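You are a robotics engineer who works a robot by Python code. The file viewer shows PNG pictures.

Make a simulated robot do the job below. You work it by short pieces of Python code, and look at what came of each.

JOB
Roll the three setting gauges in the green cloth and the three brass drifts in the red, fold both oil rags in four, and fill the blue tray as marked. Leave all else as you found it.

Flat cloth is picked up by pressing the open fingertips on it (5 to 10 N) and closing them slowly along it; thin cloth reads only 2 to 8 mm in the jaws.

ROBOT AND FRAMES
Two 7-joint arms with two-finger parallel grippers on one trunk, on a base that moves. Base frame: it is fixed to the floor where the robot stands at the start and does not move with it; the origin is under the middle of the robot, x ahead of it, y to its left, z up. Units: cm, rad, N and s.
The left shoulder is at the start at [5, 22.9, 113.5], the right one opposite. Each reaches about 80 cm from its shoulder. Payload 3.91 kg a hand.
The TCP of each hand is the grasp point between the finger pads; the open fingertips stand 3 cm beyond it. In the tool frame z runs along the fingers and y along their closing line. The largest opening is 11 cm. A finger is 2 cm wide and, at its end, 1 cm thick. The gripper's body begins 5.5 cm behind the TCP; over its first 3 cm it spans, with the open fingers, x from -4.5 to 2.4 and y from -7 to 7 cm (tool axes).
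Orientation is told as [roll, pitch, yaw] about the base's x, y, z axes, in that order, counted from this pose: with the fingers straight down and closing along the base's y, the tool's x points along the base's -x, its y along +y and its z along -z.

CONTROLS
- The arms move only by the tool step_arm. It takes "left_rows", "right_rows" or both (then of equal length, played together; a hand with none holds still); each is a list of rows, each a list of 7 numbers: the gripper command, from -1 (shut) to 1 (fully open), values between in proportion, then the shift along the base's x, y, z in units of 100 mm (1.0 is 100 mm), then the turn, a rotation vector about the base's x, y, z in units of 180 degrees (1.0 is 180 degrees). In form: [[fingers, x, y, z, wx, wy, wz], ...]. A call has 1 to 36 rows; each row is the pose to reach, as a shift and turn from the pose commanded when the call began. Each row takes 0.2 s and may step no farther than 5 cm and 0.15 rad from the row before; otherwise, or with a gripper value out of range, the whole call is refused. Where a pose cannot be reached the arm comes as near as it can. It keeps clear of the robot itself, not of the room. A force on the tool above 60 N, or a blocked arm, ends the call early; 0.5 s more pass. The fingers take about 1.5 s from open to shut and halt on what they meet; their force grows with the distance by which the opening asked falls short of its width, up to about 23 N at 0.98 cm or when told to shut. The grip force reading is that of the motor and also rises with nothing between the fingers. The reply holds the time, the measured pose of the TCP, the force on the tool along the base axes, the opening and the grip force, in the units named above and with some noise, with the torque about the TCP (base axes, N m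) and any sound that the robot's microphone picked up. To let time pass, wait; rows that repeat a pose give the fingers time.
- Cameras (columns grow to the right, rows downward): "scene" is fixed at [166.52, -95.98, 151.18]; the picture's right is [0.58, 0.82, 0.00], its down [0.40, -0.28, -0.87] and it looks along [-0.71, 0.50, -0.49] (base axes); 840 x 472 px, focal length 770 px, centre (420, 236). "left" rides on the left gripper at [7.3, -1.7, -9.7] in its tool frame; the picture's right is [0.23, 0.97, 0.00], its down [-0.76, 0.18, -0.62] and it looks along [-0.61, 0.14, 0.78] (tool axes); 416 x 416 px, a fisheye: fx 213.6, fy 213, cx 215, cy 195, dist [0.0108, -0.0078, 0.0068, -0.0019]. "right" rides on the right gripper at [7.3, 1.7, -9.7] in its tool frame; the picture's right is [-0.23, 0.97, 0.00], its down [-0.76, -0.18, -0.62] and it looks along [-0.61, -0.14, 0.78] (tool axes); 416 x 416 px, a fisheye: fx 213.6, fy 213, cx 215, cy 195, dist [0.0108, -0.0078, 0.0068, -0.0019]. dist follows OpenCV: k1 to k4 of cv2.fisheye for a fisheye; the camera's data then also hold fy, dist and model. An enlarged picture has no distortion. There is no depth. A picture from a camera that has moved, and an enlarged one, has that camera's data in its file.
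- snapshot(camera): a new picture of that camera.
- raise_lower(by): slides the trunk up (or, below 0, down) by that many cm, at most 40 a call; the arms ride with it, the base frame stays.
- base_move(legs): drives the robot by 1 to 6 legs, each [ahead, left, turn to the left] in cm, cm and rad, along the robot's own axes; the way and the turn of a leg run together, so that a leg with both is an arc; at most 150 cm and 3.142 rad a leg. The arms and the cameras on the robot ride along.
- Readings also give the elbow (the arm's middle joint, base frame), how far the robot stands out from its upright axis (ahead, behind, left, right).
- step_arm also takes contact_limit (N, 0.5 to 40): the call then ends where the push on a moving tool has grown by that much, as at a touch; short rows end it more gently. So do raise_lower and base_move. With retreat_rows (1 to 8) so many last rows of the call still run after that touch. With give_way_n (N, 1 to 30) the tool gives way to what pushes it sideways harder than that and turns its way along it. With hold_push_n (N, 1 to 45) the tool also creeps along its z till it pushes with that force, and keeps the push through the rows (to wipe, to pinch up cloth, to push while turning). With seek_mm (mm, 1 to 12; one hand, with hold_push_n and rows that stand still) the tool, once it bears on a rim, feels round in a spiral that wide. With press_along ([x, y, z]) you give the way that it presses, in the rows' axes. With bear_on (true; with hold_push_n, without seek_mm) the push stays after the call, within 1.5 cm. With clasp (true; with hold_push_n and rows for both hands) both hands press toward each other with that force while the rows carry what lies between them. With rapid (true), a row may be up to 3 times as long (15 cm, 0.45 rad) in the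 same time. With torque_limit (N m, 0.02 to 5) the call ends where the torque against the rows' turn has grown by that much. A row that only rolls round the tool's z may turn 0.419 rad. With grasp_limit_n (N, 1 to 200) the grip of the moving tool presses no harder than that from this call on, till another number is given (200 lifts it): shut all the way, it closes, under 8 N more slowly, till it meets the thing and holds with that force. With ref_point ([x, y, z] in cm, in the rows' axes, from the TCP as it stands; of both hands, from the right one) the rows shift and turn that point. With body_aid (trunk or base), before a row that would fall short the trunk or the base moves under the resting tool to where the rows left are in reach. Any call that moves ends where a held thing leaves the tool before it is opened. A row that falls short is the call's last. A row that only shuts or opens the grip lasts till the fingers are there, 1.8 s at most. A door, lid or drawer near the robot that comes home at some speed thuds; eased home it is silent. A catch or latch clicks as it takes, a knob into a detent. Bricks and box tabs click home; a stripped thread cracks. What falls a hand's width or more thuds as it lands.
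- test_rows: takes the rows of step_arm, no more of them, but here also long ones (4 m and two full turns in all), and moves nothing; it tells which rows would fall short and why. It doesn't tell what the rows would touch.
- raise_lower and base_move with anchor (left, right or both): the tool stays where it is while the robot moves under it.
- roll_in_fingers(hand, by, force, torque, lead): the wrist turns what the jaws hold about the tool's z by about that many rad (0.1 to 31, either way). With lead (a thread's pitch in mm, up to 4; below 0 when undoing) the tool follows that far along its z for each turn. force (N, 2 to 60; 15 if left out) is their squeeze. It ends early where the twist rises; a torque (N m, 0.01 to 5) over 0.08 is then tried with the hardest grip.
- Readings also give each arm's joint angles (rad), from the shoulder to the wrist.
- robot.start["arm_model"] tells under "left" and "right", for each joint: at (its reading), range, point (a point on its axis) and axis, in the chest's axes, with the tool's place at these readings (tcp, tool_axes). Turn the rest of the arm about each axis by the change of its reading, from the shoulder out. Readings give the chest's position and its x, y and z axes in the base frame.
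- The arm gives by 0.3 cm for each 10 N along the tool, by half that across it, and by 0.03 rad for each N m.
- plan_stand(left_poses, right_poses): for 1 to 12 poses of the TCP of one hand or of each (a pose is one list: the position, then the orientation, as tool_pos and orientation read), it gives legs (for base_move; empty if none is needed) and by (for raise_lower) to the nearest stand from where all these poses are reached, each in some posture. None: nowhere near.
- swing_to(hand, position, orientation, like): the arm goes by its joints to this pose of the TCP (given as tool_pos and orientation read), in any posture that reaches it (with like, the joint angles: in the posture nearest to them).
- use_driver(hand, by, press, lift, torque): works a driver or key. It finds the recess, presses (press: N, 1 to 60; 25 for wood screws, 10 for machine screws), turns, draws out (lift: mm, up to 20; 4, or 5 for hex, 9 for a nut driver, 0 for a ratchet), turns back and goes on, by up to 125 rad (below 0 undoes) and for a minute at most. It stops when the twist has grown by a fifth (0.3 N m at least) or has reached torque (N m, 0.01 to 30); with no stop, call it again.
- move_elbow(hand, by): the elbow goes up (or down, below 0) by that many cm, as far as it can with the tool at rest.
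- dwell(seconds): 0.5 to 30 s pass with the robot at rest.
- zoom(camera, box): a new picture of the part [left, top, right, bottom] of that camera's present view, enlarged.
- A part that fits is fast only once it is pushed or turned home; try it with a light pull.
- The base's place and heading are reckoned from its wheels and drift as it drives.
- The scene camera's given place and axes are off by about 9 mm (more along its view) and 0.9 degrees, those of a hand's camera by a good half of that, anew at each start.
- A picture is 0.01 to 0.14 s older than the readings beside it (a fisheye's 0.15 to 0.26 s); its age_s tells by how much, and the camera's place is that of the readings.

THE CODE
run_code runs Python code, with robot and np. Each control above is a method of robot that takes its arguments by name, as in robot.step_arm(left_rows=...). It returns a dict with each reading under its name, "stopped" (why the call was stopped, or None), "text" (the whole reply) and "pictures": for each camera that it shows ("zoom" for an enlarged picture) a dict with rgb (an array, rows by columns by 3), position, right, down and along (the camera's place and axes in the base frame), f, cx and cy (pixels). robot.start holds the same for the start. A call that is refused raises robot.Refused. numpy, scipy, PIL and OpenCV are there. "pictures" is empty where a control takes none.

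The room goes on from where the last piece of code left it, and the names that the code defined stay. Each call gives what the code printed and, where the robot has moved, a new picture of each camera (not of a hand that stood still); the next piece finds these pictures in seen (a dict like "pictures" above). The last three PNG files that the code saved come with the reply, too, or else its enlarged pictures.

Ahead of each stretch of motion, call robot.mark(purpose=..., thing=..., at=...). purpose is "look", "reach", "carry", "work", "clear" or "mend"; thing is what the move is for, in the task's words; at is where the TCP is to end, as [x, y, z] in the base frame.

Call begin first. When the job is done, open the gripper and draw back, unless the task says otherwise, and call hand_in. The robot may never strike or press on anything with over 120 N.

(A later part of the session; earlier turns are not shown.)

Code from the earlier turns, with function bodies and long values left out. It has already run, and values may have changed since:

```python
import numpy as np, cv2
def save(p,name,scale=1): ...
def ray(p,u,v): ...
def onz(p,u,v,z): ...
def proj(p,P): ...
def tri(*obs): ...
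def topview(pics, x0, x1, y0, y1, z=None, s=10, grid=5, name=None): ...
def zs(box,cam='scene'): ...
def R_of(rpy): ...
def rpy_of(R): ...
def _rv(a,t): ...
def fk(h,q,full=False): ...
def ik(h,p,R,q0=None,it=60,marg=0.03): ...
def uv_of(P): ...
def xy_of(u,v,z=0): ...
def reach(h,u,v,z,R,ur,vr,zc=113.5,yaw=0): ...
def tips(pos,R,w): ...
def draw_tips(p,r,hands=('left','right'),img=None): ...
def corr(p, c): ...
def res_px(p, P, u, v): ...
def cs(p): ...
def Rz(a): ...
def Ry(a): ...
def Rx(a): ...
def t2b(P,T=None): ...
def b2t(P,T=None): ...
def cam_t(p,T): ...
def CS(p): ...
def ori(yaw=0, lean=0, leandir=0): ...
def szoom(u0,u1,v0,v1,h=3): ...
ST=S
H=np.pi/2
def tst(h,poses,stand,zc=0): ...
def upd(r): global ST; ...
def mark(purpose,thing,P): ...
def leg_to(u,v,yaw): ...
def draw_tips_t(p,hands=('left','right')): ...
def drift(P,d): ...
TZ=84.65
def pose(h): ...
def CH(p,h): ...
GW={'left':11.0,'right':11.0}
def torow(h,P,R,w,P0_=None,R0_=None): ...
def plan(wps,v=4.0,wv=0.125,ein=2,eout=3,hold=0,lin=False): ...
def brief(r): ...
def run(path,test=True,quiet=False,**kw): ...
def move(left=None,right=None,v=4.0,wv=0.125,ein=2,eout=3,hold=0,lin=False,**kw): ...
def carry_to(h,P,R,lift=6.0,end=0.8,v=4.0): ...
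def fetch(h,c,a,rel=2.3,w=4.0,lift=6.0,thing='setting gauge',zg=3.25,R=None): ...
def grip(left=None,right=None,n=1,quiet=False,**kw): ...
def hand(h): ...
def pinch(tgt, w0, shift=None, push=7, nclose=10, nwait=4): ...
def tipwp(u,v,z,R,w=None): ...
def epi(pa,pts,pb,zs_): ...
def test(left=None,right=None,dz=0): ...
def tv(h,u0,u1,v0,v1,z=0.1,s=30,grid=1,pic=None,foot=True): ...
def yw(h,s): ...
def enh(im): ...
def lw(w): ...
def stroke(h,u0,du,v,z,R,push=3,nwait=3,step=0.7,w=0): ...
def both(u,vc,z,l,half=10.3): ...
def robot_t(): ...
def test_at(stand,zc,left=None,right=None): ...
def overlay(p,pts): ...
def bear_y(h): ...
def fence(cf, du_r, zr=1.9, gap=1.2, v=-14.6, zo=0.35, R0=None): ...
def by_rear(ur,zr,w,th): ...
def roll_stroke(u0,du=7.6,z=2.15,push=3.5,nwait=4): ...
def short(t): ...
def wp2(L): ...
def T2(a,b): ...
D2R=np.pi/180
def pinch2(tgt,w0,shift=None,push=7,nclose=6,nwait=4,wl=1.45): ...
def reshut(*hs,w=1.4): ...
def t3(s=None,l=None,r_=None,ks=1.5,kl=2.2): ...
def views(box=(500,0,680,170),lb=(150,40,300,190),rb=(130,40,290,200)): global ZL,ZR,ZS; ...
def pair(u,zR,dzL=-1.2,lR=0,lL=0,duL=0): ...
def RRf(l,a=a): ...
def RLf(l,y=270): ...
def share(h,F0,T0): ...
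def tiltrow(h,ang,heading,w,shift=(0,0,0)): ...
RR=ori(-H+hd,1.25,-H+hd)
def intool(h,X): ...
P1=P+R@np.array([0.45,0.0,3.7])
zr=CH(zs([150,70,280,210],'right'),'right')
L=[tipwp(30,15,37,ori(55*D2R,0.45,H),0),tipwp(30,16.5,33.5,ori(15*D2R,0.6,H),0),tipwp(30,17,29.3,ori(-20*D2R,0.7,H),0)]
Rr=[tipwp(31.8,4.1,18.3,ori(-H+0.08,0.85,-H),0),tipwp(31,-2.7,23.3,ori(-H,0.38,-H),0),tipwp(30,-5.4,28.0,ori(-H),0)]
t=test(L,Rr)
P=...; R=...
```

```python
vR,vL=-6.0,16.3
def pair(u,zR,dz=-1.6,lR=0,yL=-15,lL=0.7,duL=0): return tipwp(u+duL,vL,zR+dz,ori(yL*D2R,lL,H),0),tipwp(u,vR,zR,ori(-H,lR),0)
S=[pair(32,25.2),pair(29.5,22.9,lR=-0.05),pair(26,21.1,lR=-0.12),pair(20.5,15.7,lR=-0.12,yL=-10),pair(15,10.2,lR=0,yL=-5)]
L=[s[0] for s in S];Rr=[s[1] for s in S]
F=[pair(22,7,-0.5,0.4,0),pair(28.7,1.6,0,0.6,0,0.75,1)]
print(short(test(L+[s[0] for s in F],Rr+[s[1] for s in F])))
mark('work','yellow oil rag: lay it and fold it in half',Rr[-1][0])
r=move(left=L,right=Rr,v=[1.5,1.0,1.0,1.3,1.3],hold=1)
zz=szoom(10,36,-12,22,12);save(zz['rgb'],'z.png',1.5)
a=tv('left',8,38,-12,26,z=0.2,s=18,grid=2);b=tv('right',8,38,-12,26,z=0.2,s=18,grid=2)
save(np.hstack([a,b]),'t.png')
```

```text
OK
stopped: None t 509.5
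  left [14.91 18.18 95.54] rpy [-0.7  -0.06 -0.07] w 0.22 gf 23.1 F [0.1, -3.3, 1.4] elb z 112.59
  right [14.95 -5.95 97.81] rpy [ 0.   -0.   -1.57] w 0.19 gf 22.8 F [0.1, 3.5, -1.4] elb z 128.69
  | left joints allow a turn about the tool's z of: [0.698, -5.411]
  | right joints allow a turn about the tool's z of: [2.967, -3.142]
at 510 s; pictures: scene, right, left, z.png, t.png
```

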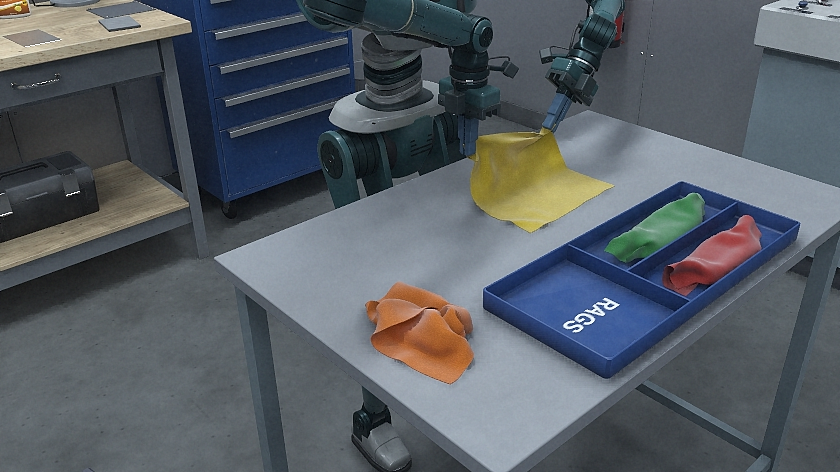

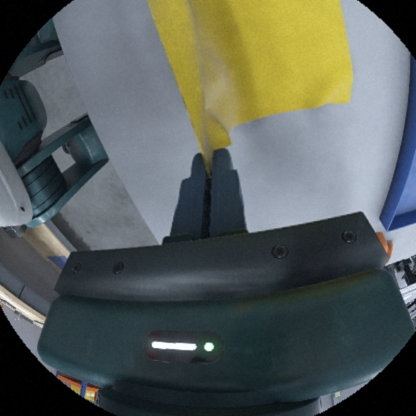

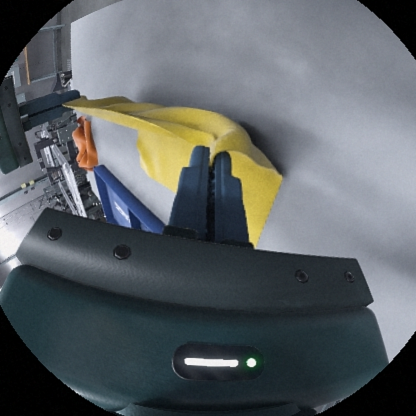

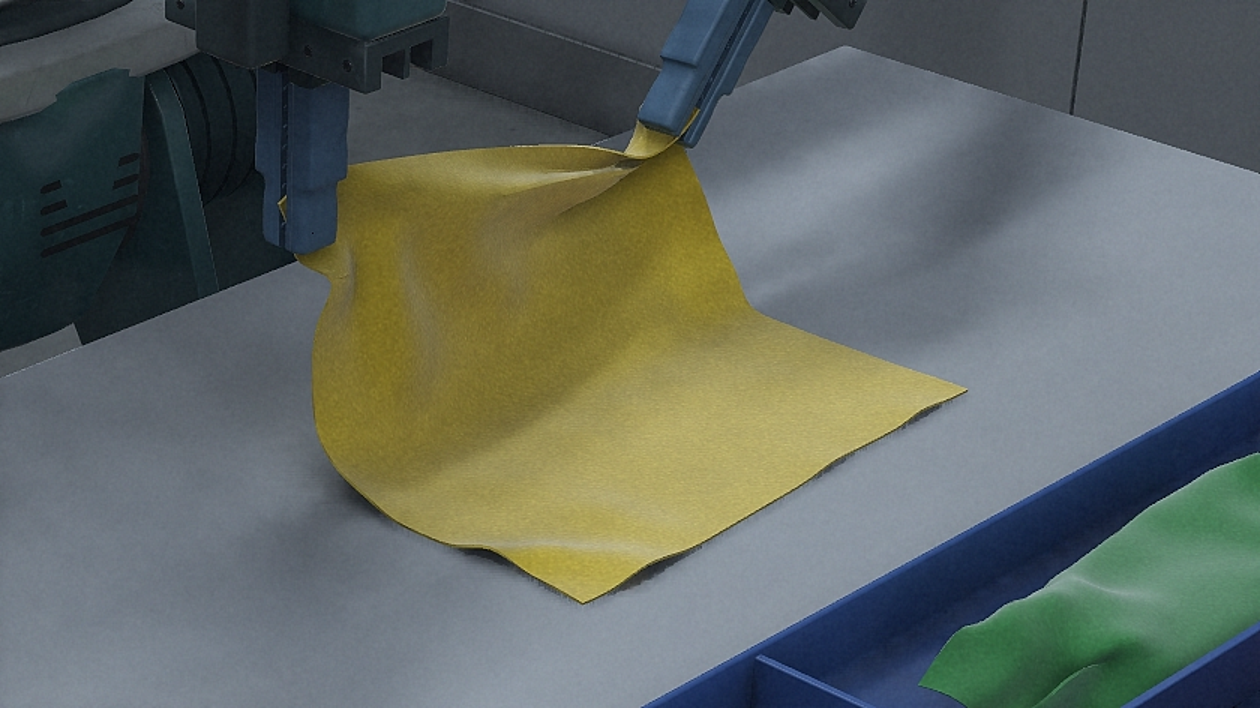

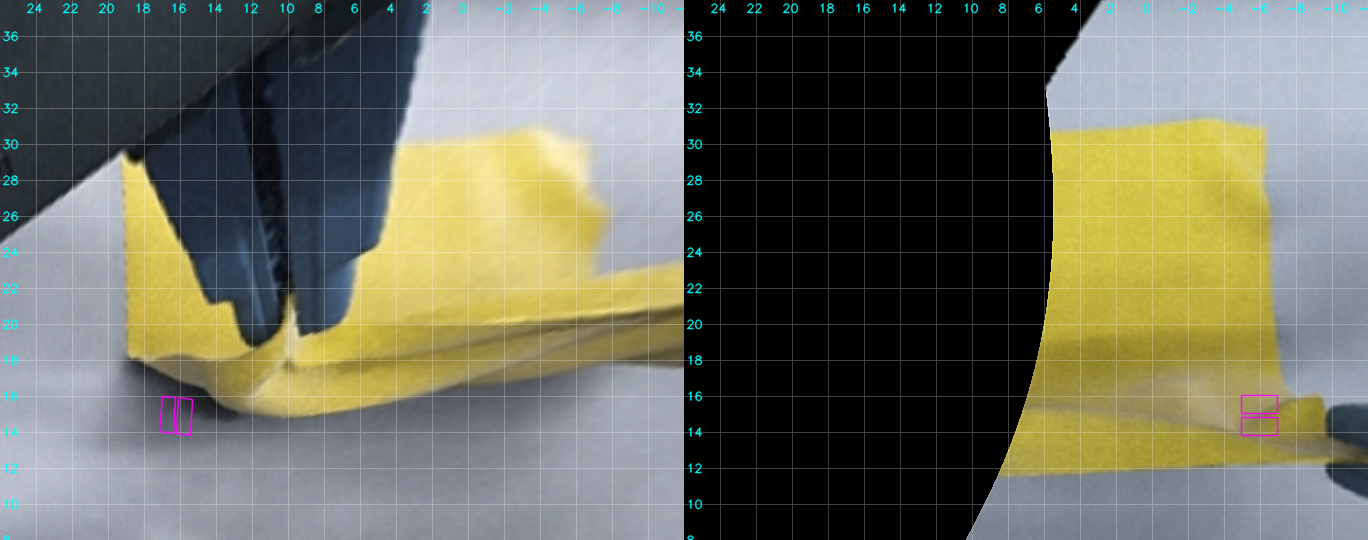

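```python
cR=onz(zz,583/1.5,603/1.5,TZ+.1);cL=onz(zz,968/1.5,390/1.5,TZ+.1);print(cR,cL)
a=2*D2R
cr,cl=31.0,29.9
def RLa(l=0.72,y=0): return ori(y*D2R,l,H)
Rr=[tipwp(cr-11.5,-5.4,9.0,RRf(0.25,a),0),tipwp(cr-8.8,-5.2,6.6,RRf(0.4,a),0),tipwp(cr-5.1,-5.05,3.3,RRf(0.55,a),0),tipwp(cr-2.7,-4.95,1.7,RRf(0.6,a),0)]
L=[tipwp(cl-11.0,16.5,7.6,RLa(0.7,-2),0),tipwp(cl-8.0,16.7,5.4,RLa(0.72,0),0),tipwp(cl-4.0,16.9,2.9,RLa(0.75,2),0),tipwp(cl-1.6,17.0,1.8,RLa(0.75,2),0)]
mark('work','yellow oil rag: first fold',Rr[-1][0])
r=move(left=L,right=Rr,v=[1.4,1.4,1.3,1.0],hold=1)
zz=szoom(12,36,-10,22,6);save(zz['rgb'],'z.png',1.5)
a_=tv('left',12,34,4,24,z=0.3,s=32,grid=1);b_=tv('right',12,34,-12,8,z=0.3,s=32,grid=1)
save(np.hstack([a_,b_]),'t.png')
```

```text
[30.87 -6.2  84.75] [29.83 20.06 84.75]
stopped: None t 513.2
  left [28.36 19.2  88.72] rpy [-0.75  0.02  0.02] w 0.19 gf 22.8 F [0.1, -0.1, 0.2] elb z 106.88
  right [30.01 -4.91 88.94] rpy [-0.6  -0.   -1.54] w 0.19 gf 23.1 F [0.2, 0.1, -0.6] elb z 117.92
  | left joints allow a turn about the tool's z of: [0.349, -5.585]
  | right joints allow a turn about the tool's z of: [4.014, -2.094]
at 513 s; pictures: scene, right, left, z.png, t.png
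```

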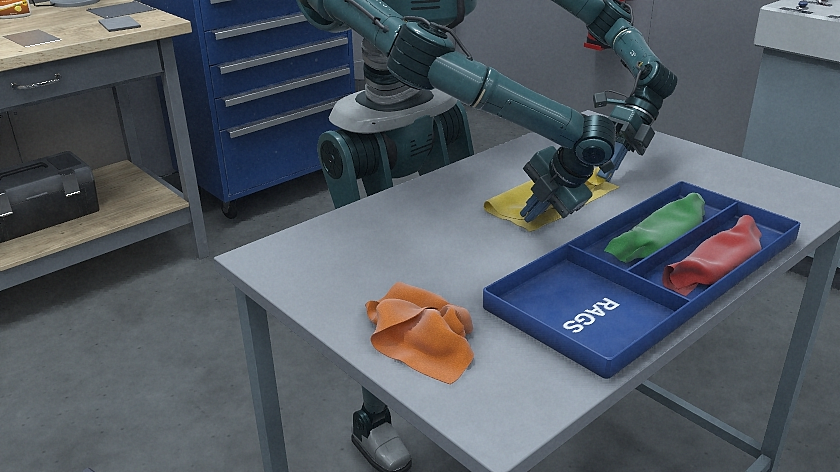

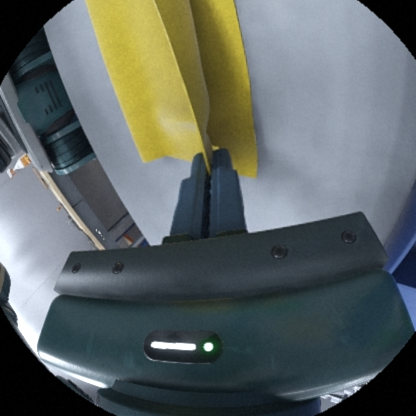

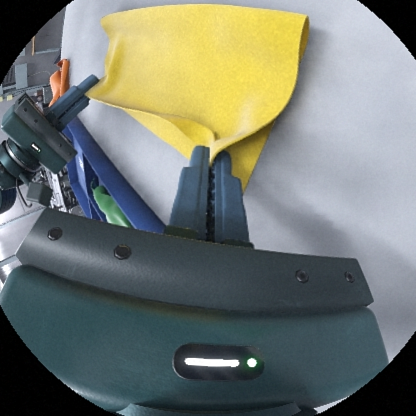

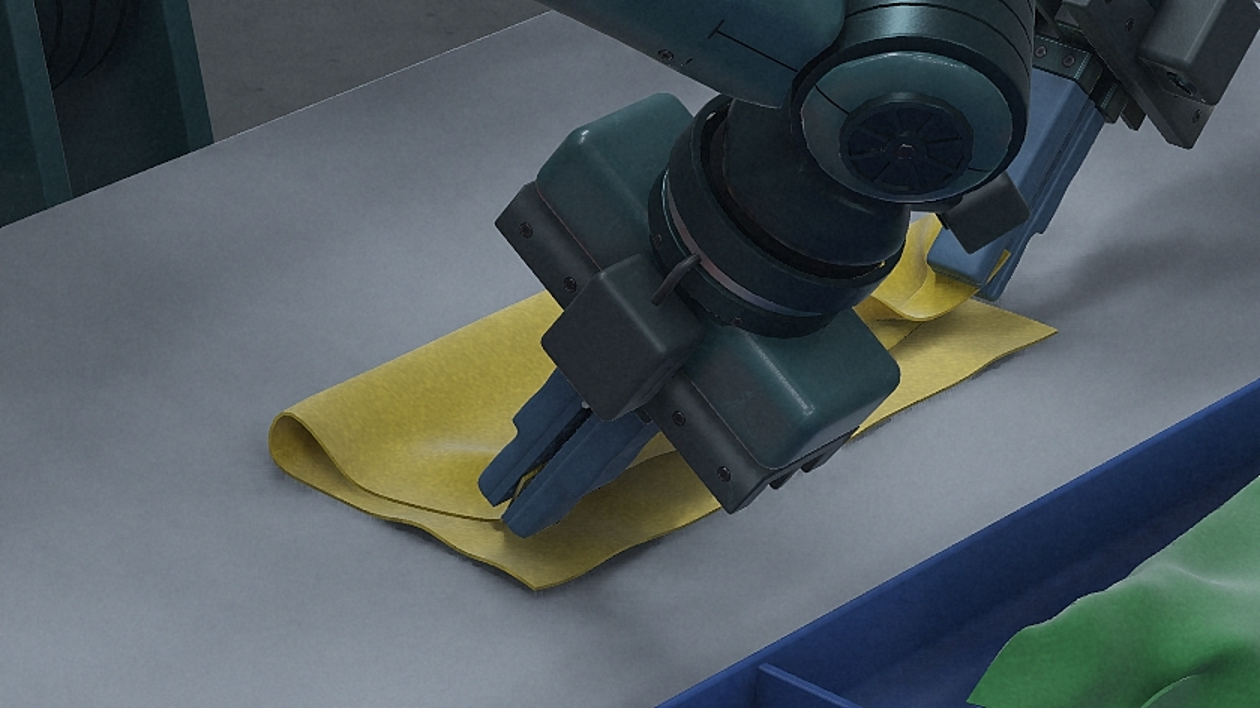

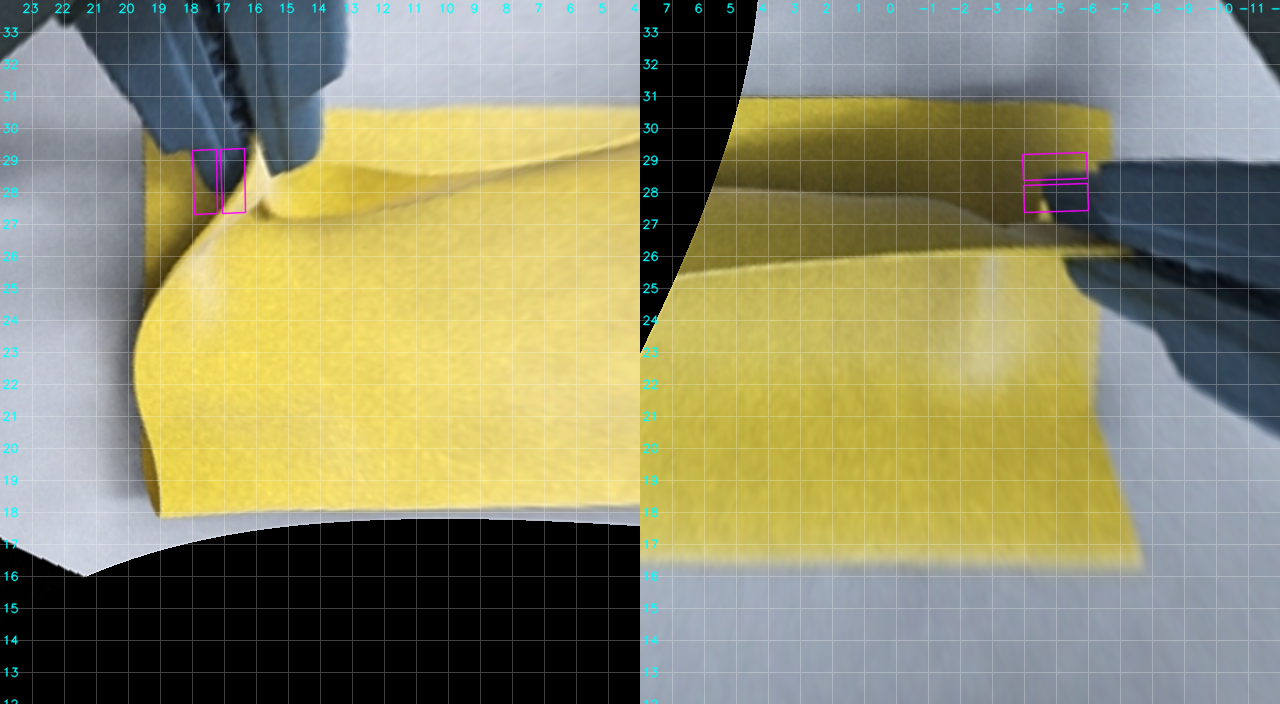

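```python
print(pose('left')[0],pose('right')[0],ST['time_s'])
r=move(left=[tipwp(28.9,17.6,1.7,RLa(0.75,2),0)],right=[tipwp(28.6,-5.15,1.65,RRf(0.6,a),0)],v=0.5,quiet=True)
print(ST['left_wrist_force'],ST['right_wrist_force'])
mark('clear','yellow oil rag, folded in half',tipwp(32,-6,7,RRf(0.2,a))[0])
Rr=[tipwp(28.8,-5.15,1.95,RRf(0.6,a),1.5),tipwp(32.0,-5.05,2.2,RRf(0.5,a),1.5),tipwp(32.0,-5,7,RRf(0.15,a),2)]
L=[tipwp(29.0,17.7,2.05,RLa(0.75,2),1.5),tipwp(29.8,21.2,2.3,RLa(0.7,2),1.5),tipwp(29,26,8,RLa(0.3,30),2)]
r=move(left=L,right=Rr,v=[0.25,1.2,1.8],hold=1)
zz=szoom(12,36,-10,22,4);save(zz['rgb'],'z.png',1.5)
a_=tv('left',12,34,4,24,z=0.3,s=32,grid=1);b_=tv('right',12,34,-12,8,z=0.3,s=32,grid=1)
save(np.hstack([a_,b_]),'t.png')
```

```text
[28.36 19.2  88.72] [30.01 -4.91 88.94] 513.2
[0.1, -1.4, 0.2] [0.4, 1.1, -0.4]
stopped: None t 517.6
  left [29.05 26.92 95.54] rpy [-0.26  0.15  0.51] w 2.11 gf 0.0 F [0.2, 0.0, 0.2] elb z 112.49
  right [32.49 -5.13 94.7 ] rpy [-0.14 -0.   -1.53] w 2.11 gf 0.1 F [0.1, 0.4, -0.8] elb z 125.39
  | left joints allow a turn about the tool's z of: [1.047, -4.887]
  | right joints allow a turn about the tool's z of: [3.84, -2.269]
at 518 s; pictures: scene, right, left, z.png, t.png
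```

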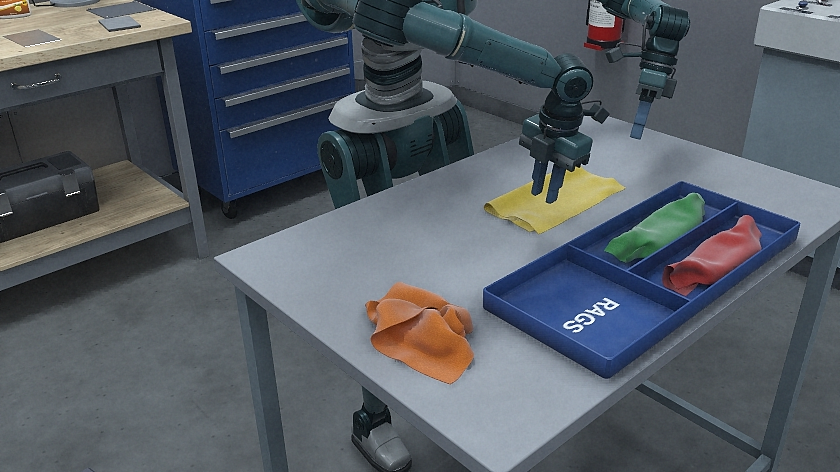

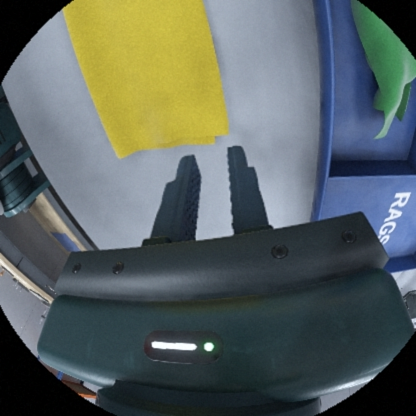

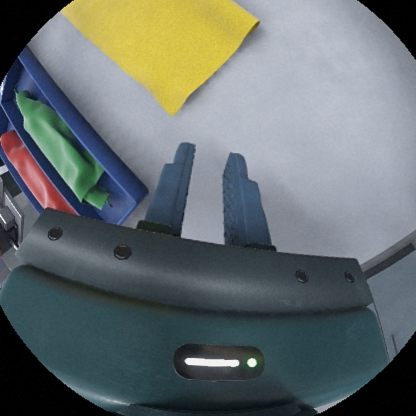

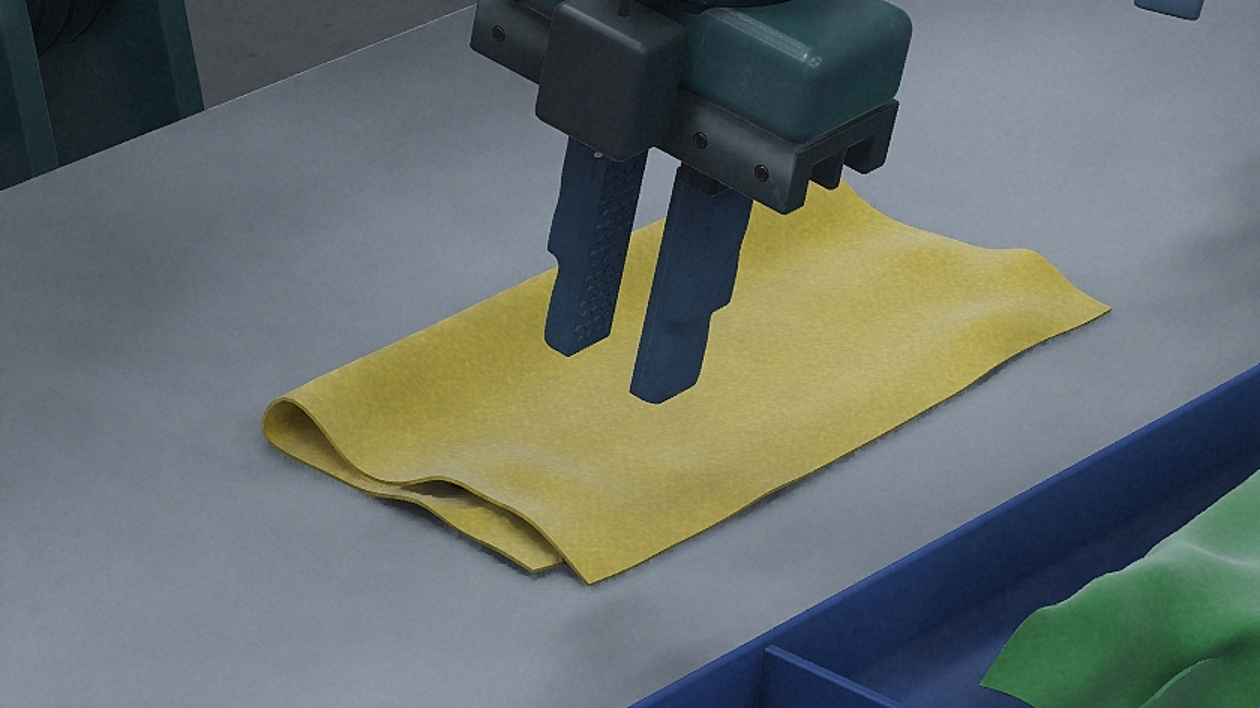

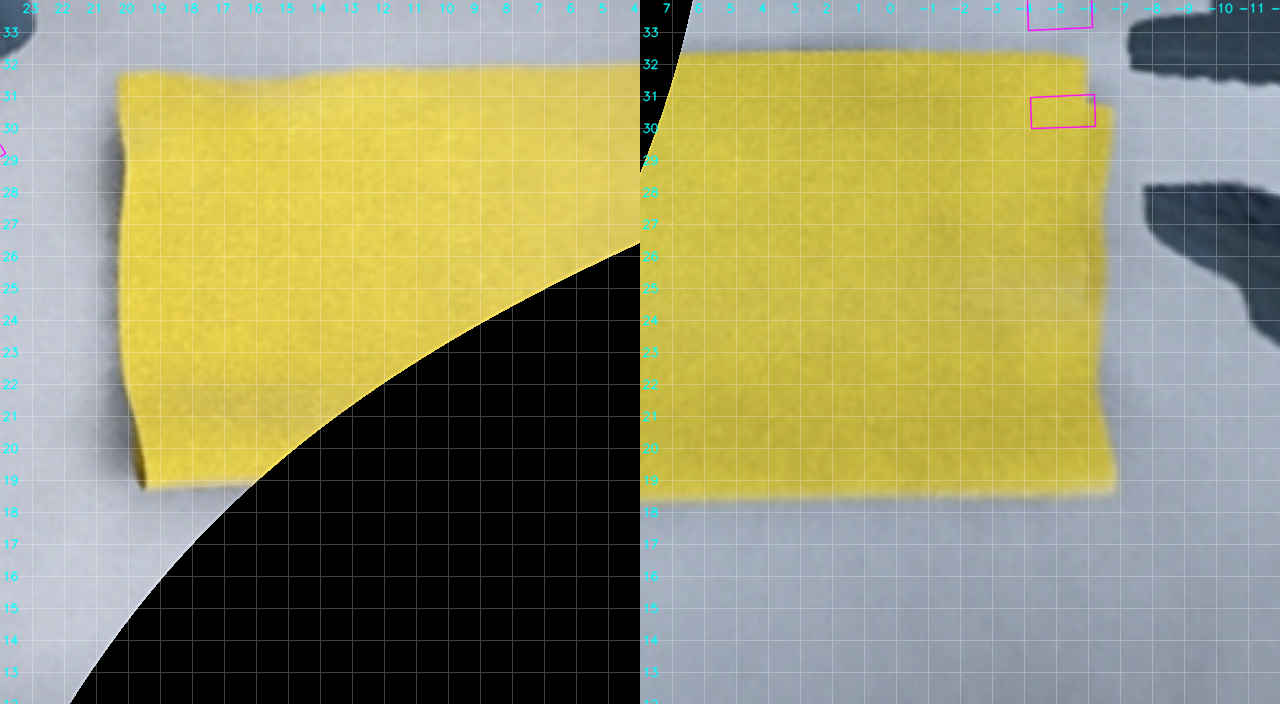

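```python
RZ=ori(-179*D2R)
mark('reach','middle of the half-folded yellow oil rag',tipwp(25.3,6.9,0.4,RZ)[0])
Rr=[tipwp(28,1.5,7.5,ori(-140*D2R),5.5),tipwp(25.3,6.9,4.5,RZ,7.5)]
r=move(right=Rr,v=2.5,hold=1)
zz=szoom(14,36,-10,22,3);save(zz['rgb'],'z.png',1.5)
save(tv('right',14,38,-12,24,z=0.4,s=28,grid=1),'t.png')
```

```text
stopped: None t 521.0
  left [29.06 26.9  95.51] rpy [-0.26  0.15  0.51] w 2.11 gf 0.2 F [0.0, 0.2, 0.0] elb z 112.6
  right [25.32  6.93 92.07] rpy [-0.01  0.   -3.13] w 7.42 gf 0.1 F [0.1, -0.1, -0.6] elb z 126.4
  | right joints allow a turn about the tool's z of: [1.571, -4.363]
at 521 s; pictures: scene, right, z.png, t.png
```

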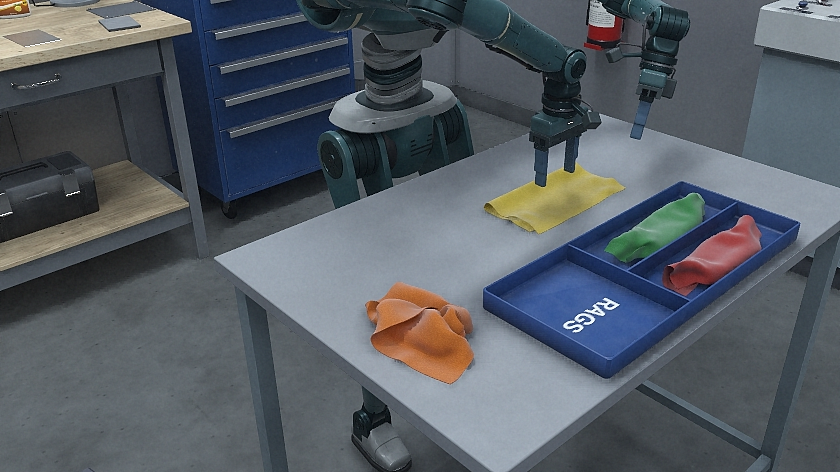

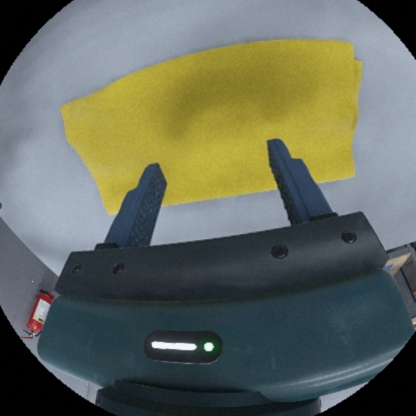

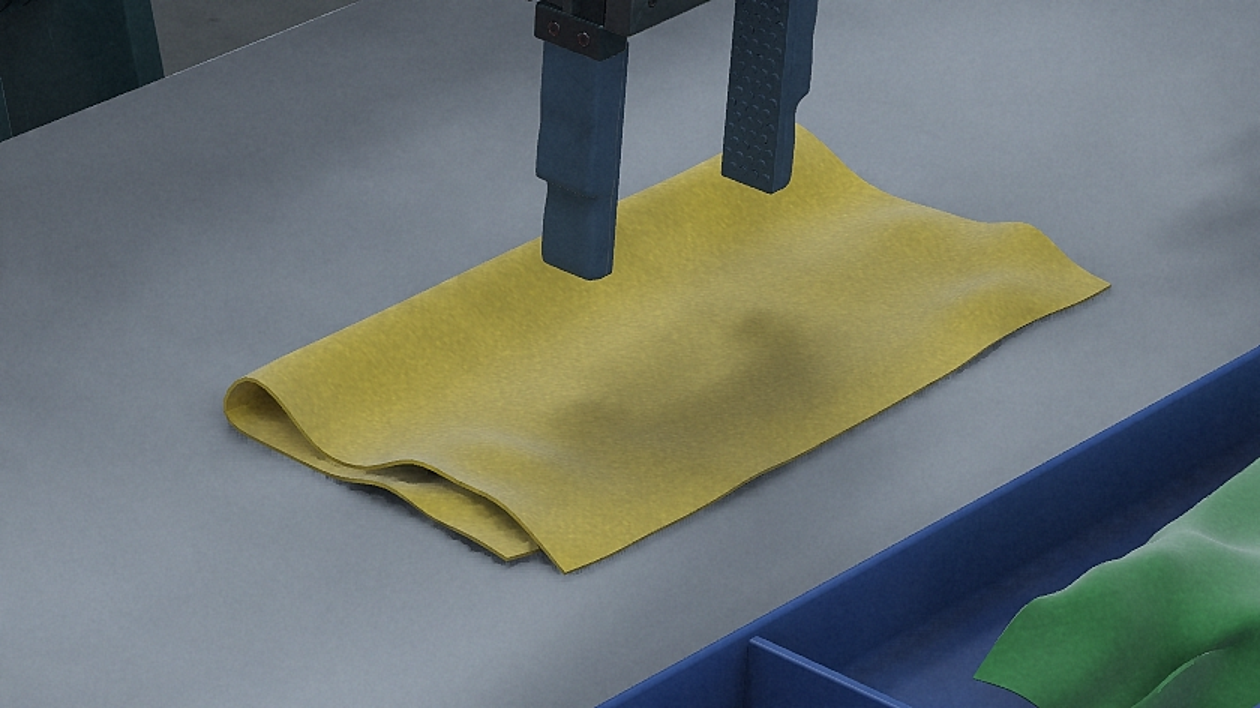

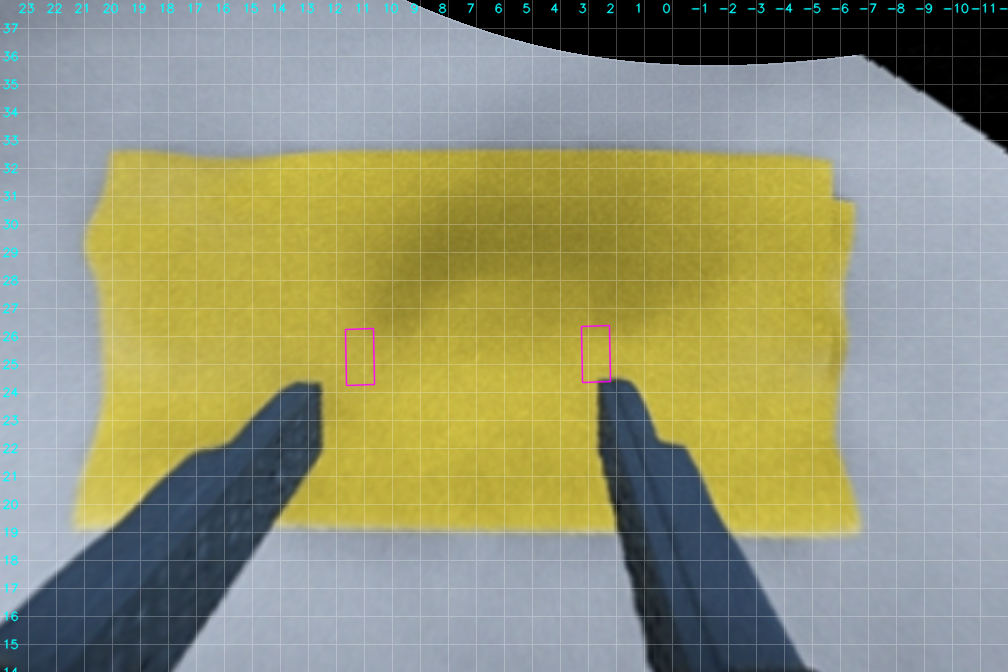

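```python
RZ=ori(-180*D2R,0.014,H)
r=move(right=[tipwp(25.7,6.8,0.9,RZ,7.5)],v=1.6,quiet=True)
F0=np.array(ST['right_wrist_force']);T0_=np.array(ST['right_ft_torque'])
r=upd(robot.step_arm(right_rows=[torow('right',*tipwp(25.7,6.8,0.8,RZ,7.5))]*7,hold_push_n=8.5));brief(r)
print(share('right',F0,T0_))
```

```text
stopped: None t 523.9
  left [29.02 26.89 95.52] rpy [-0.26  0.15  0.51] w 2.11 gf 0.0 F [-0.1, 0.1, 0.3] elb z 112.6
  right [25.72  6.84 87.94] rpy [0.01 0.   3.14] w 7.4 gf 0.0 F [0.2, -0.9, 8.7] elb z 123.7
  | right joints allow a turn about the tool's z of: [1.571, -4.363]
Fz 9.4  du 0.8  dv 2.7
at 524 s; pictures: scene, right
```

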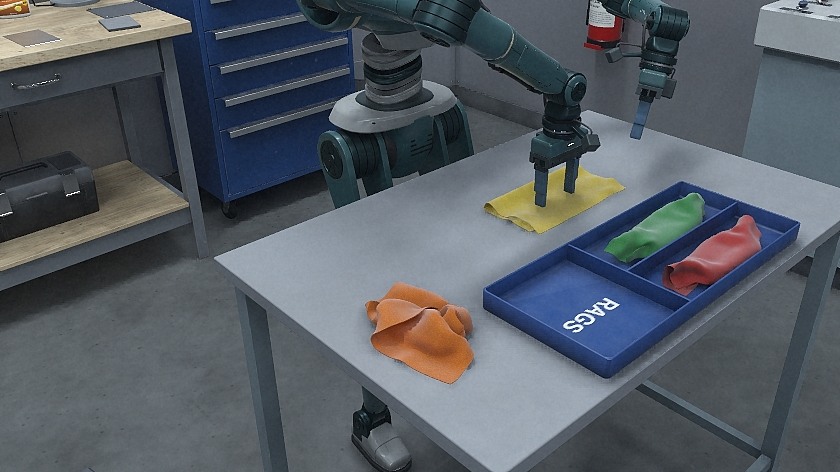

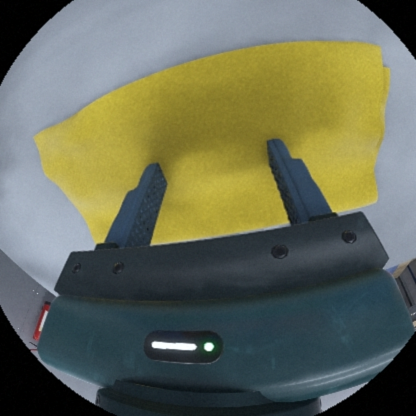

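```python
mark('work','yellow oil rag: pinch up the second fold',pose('right')[0])
rows=[tiltrow('right',-0.011,H,7.5)]*3+[tiltrow('right',-0.011,H,w) for w in (6.7,5.9,5.1,4.3)]
r=upd(robot.step_arm(right_rows=rows,hold_push_n=8.5));GW['right']=4.3;brief(r);print(share('right',F0,T0_))
zz=szoom(14,36,-10,22,3);save(zz['rgb'],'z.png',1.5)
save(tv('right',14,38,-12,24,z=0.4,s=28,grid=1),'t.png')
zr=CH(zs([140,20,280,160],'right'),'right');save(zr['rgb'],'r.png',2)
```

```text
stopped: None t 526.3
  left [29.   26.9  95.55] rpy [-0.26  0.15  0.51] w 2.11 gf 0.0 F [0.0, -0.1, 0.3] elb z 112.6
  right [25.69  6.82 87.94] rpy [ 0.01  0.01 -3.14] w 4.13 gf 0.3 F [0.3, 0.6, 7.6] elb z 123.69
  | right joints allow a turn about the tool's z of: [1.571, -4.363]
Fz 8.3  du 1.0  dv 0.3
at 526 s; pictures: scene, right, z.png, t.png, r.png
```

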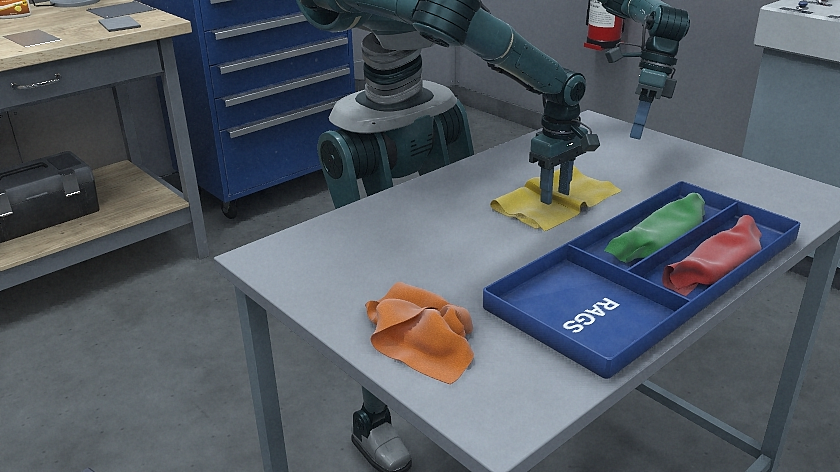

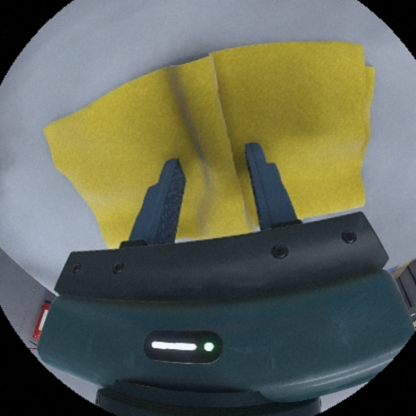

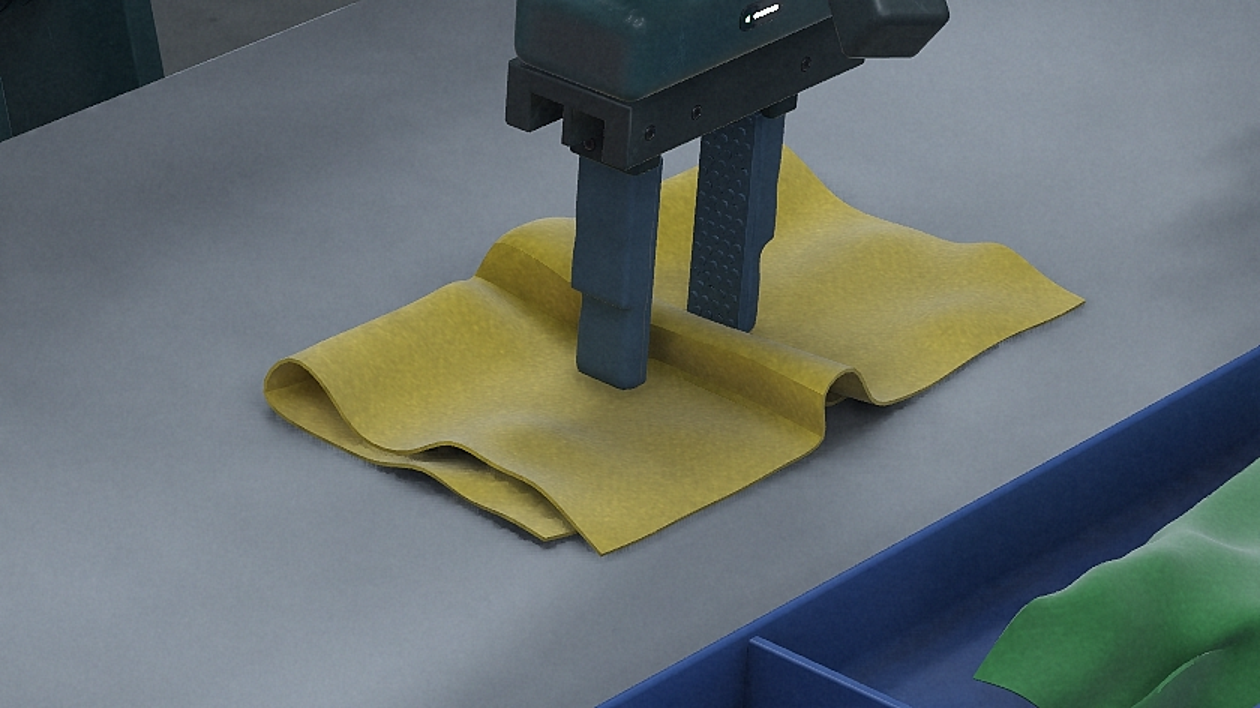

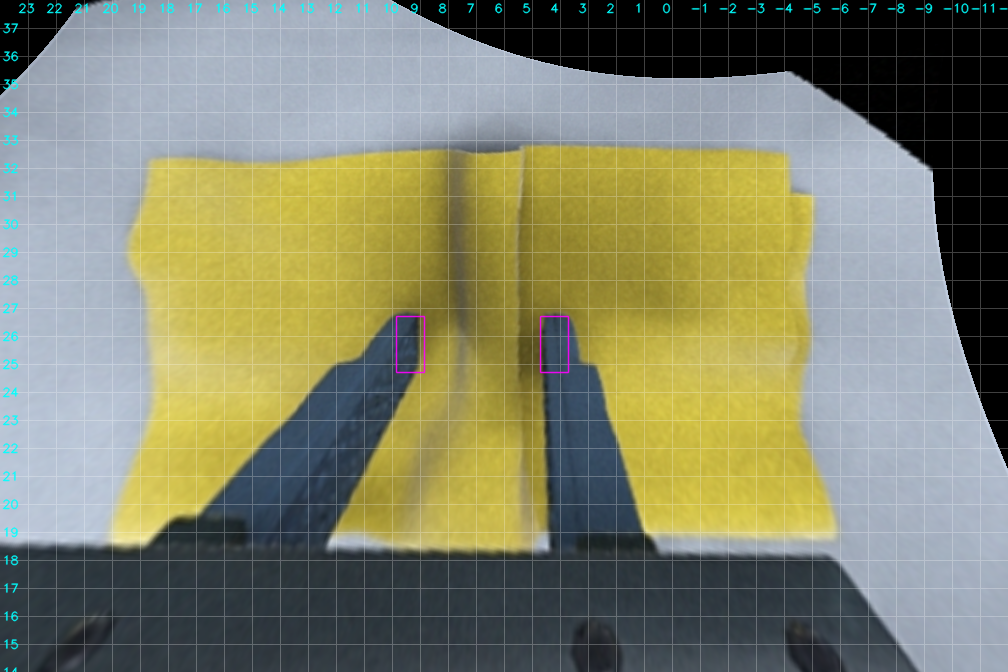

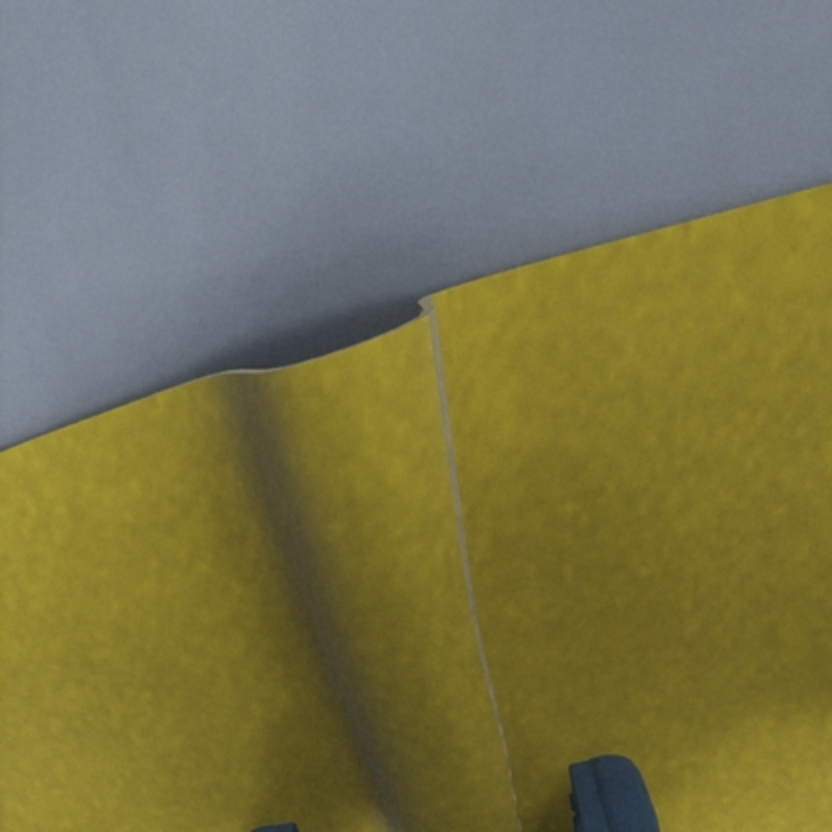

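```python
rows=[[w/5.5-1,0,0,0,0,0,0] for w in (3.4,2.6)]
r=upd(robot.step_arm(right_rows=rows,hold_push_n=8.5));GW['right']=2.6;brief(r);print(share('right',F0,T0_))
zz=szoom(14,36,-10,22,3);save(zz['rgb'],'z.png',1.5)
save(tv('right',14,38,-12,24,z=0.4,s=28,grid=1),'t.png')
```

```text
stopped: None t 527.3
  left [29.02 26.91 95.53] rpy [-0.26  0.15  0.51] w 2.11 gf 0.1 F [-0.1, -0.2, 0.2] elb z 112.6
  right [25.72  6.83 87.93] rpy [0.01 0.01 3.14] w 2.59 gf 2.5 F [0.2, -0.1, 9.1] elb z 123.69
  | right joints allow a turn about the tool's z of: [1.571, -4.363]
Fz 9.8  du 0.7  dv 0.7
at 527 s; pictures: scene, right, z.png, t.png
```

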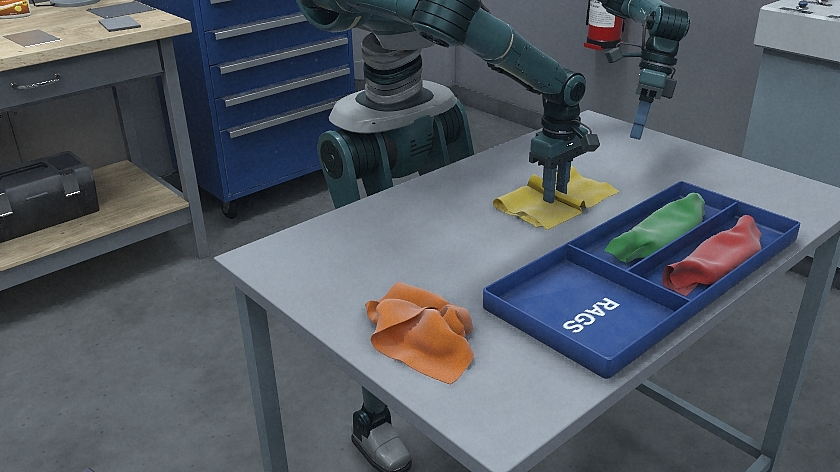

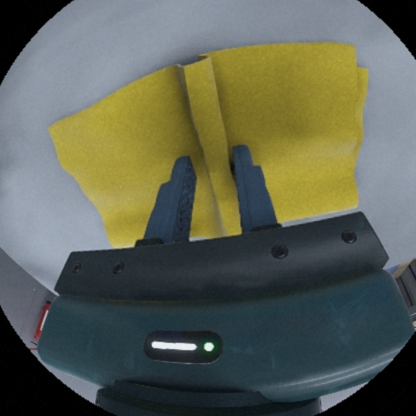

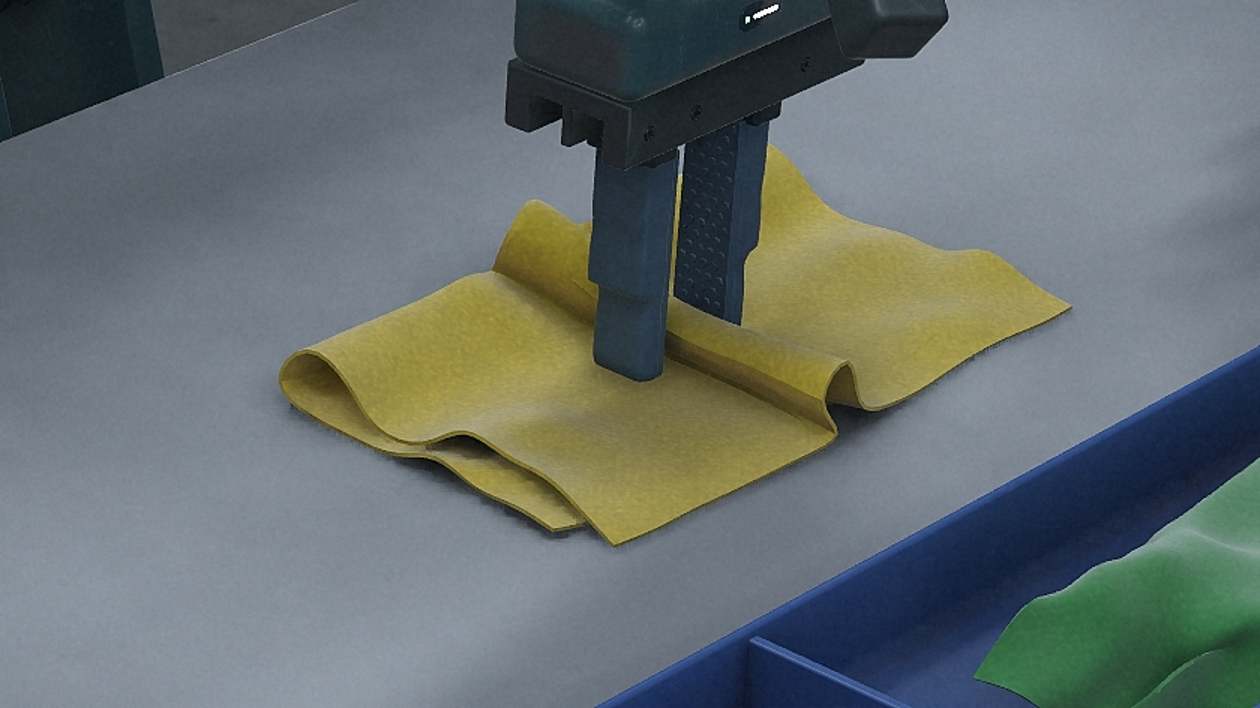

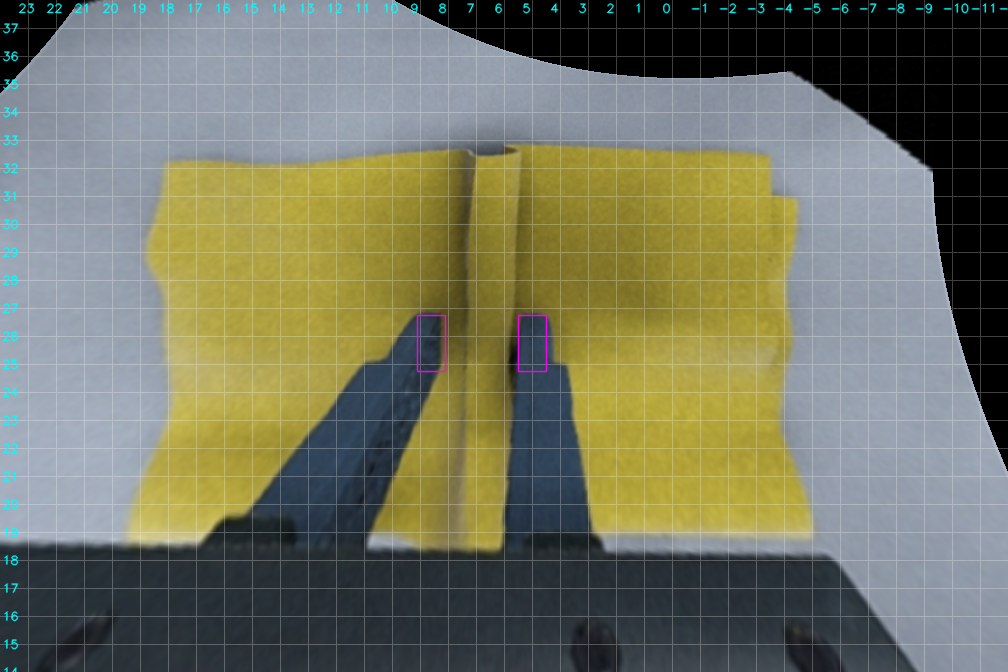

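```python
P,R=pose('right')
rows=[torow('right',P+[0,-0.2,0.45],R,2.6),torow('right',P+[0,-0.2,0.45],R,0),torow('right',P+[0,-0.2,0.45],R,0)]
r=upd(robot.step_arm(right_rows=rows));GW['right']=0;brief(r)
if ST['right_finger_force']<15:
    r=upd(robot.step_arm(right_rows=[[-1,0,0,0,0,0,0]]*2,grasp_limit_n=21));brief(r)
zz=szoom(14,36,-10,22,3);save(zz['rgb'],'z.png',1.5)
save(tv('right',14,38,-12,24,z=0.4,s=28,grid=1),'t.png')
```

```text
stopped: None t 528.5
  left [29.06 26.9  95.53] rpy [-0.26  0.15  0.51] w 2.11 gf 0.1 F [-0.1, 0.1, 0.1] elb z 112.6
  right [25.66  6.58 88.04] rpy [0.01 0.01 3.14] w 1.19 gf 17.8 F [0.3, 0.7, 0.4] elb z 123.89
  | right joints allow a turn about the tool's z of: [1.571, -4.363]
at 529 s; pictures: scene, right, z.png, t.png
```

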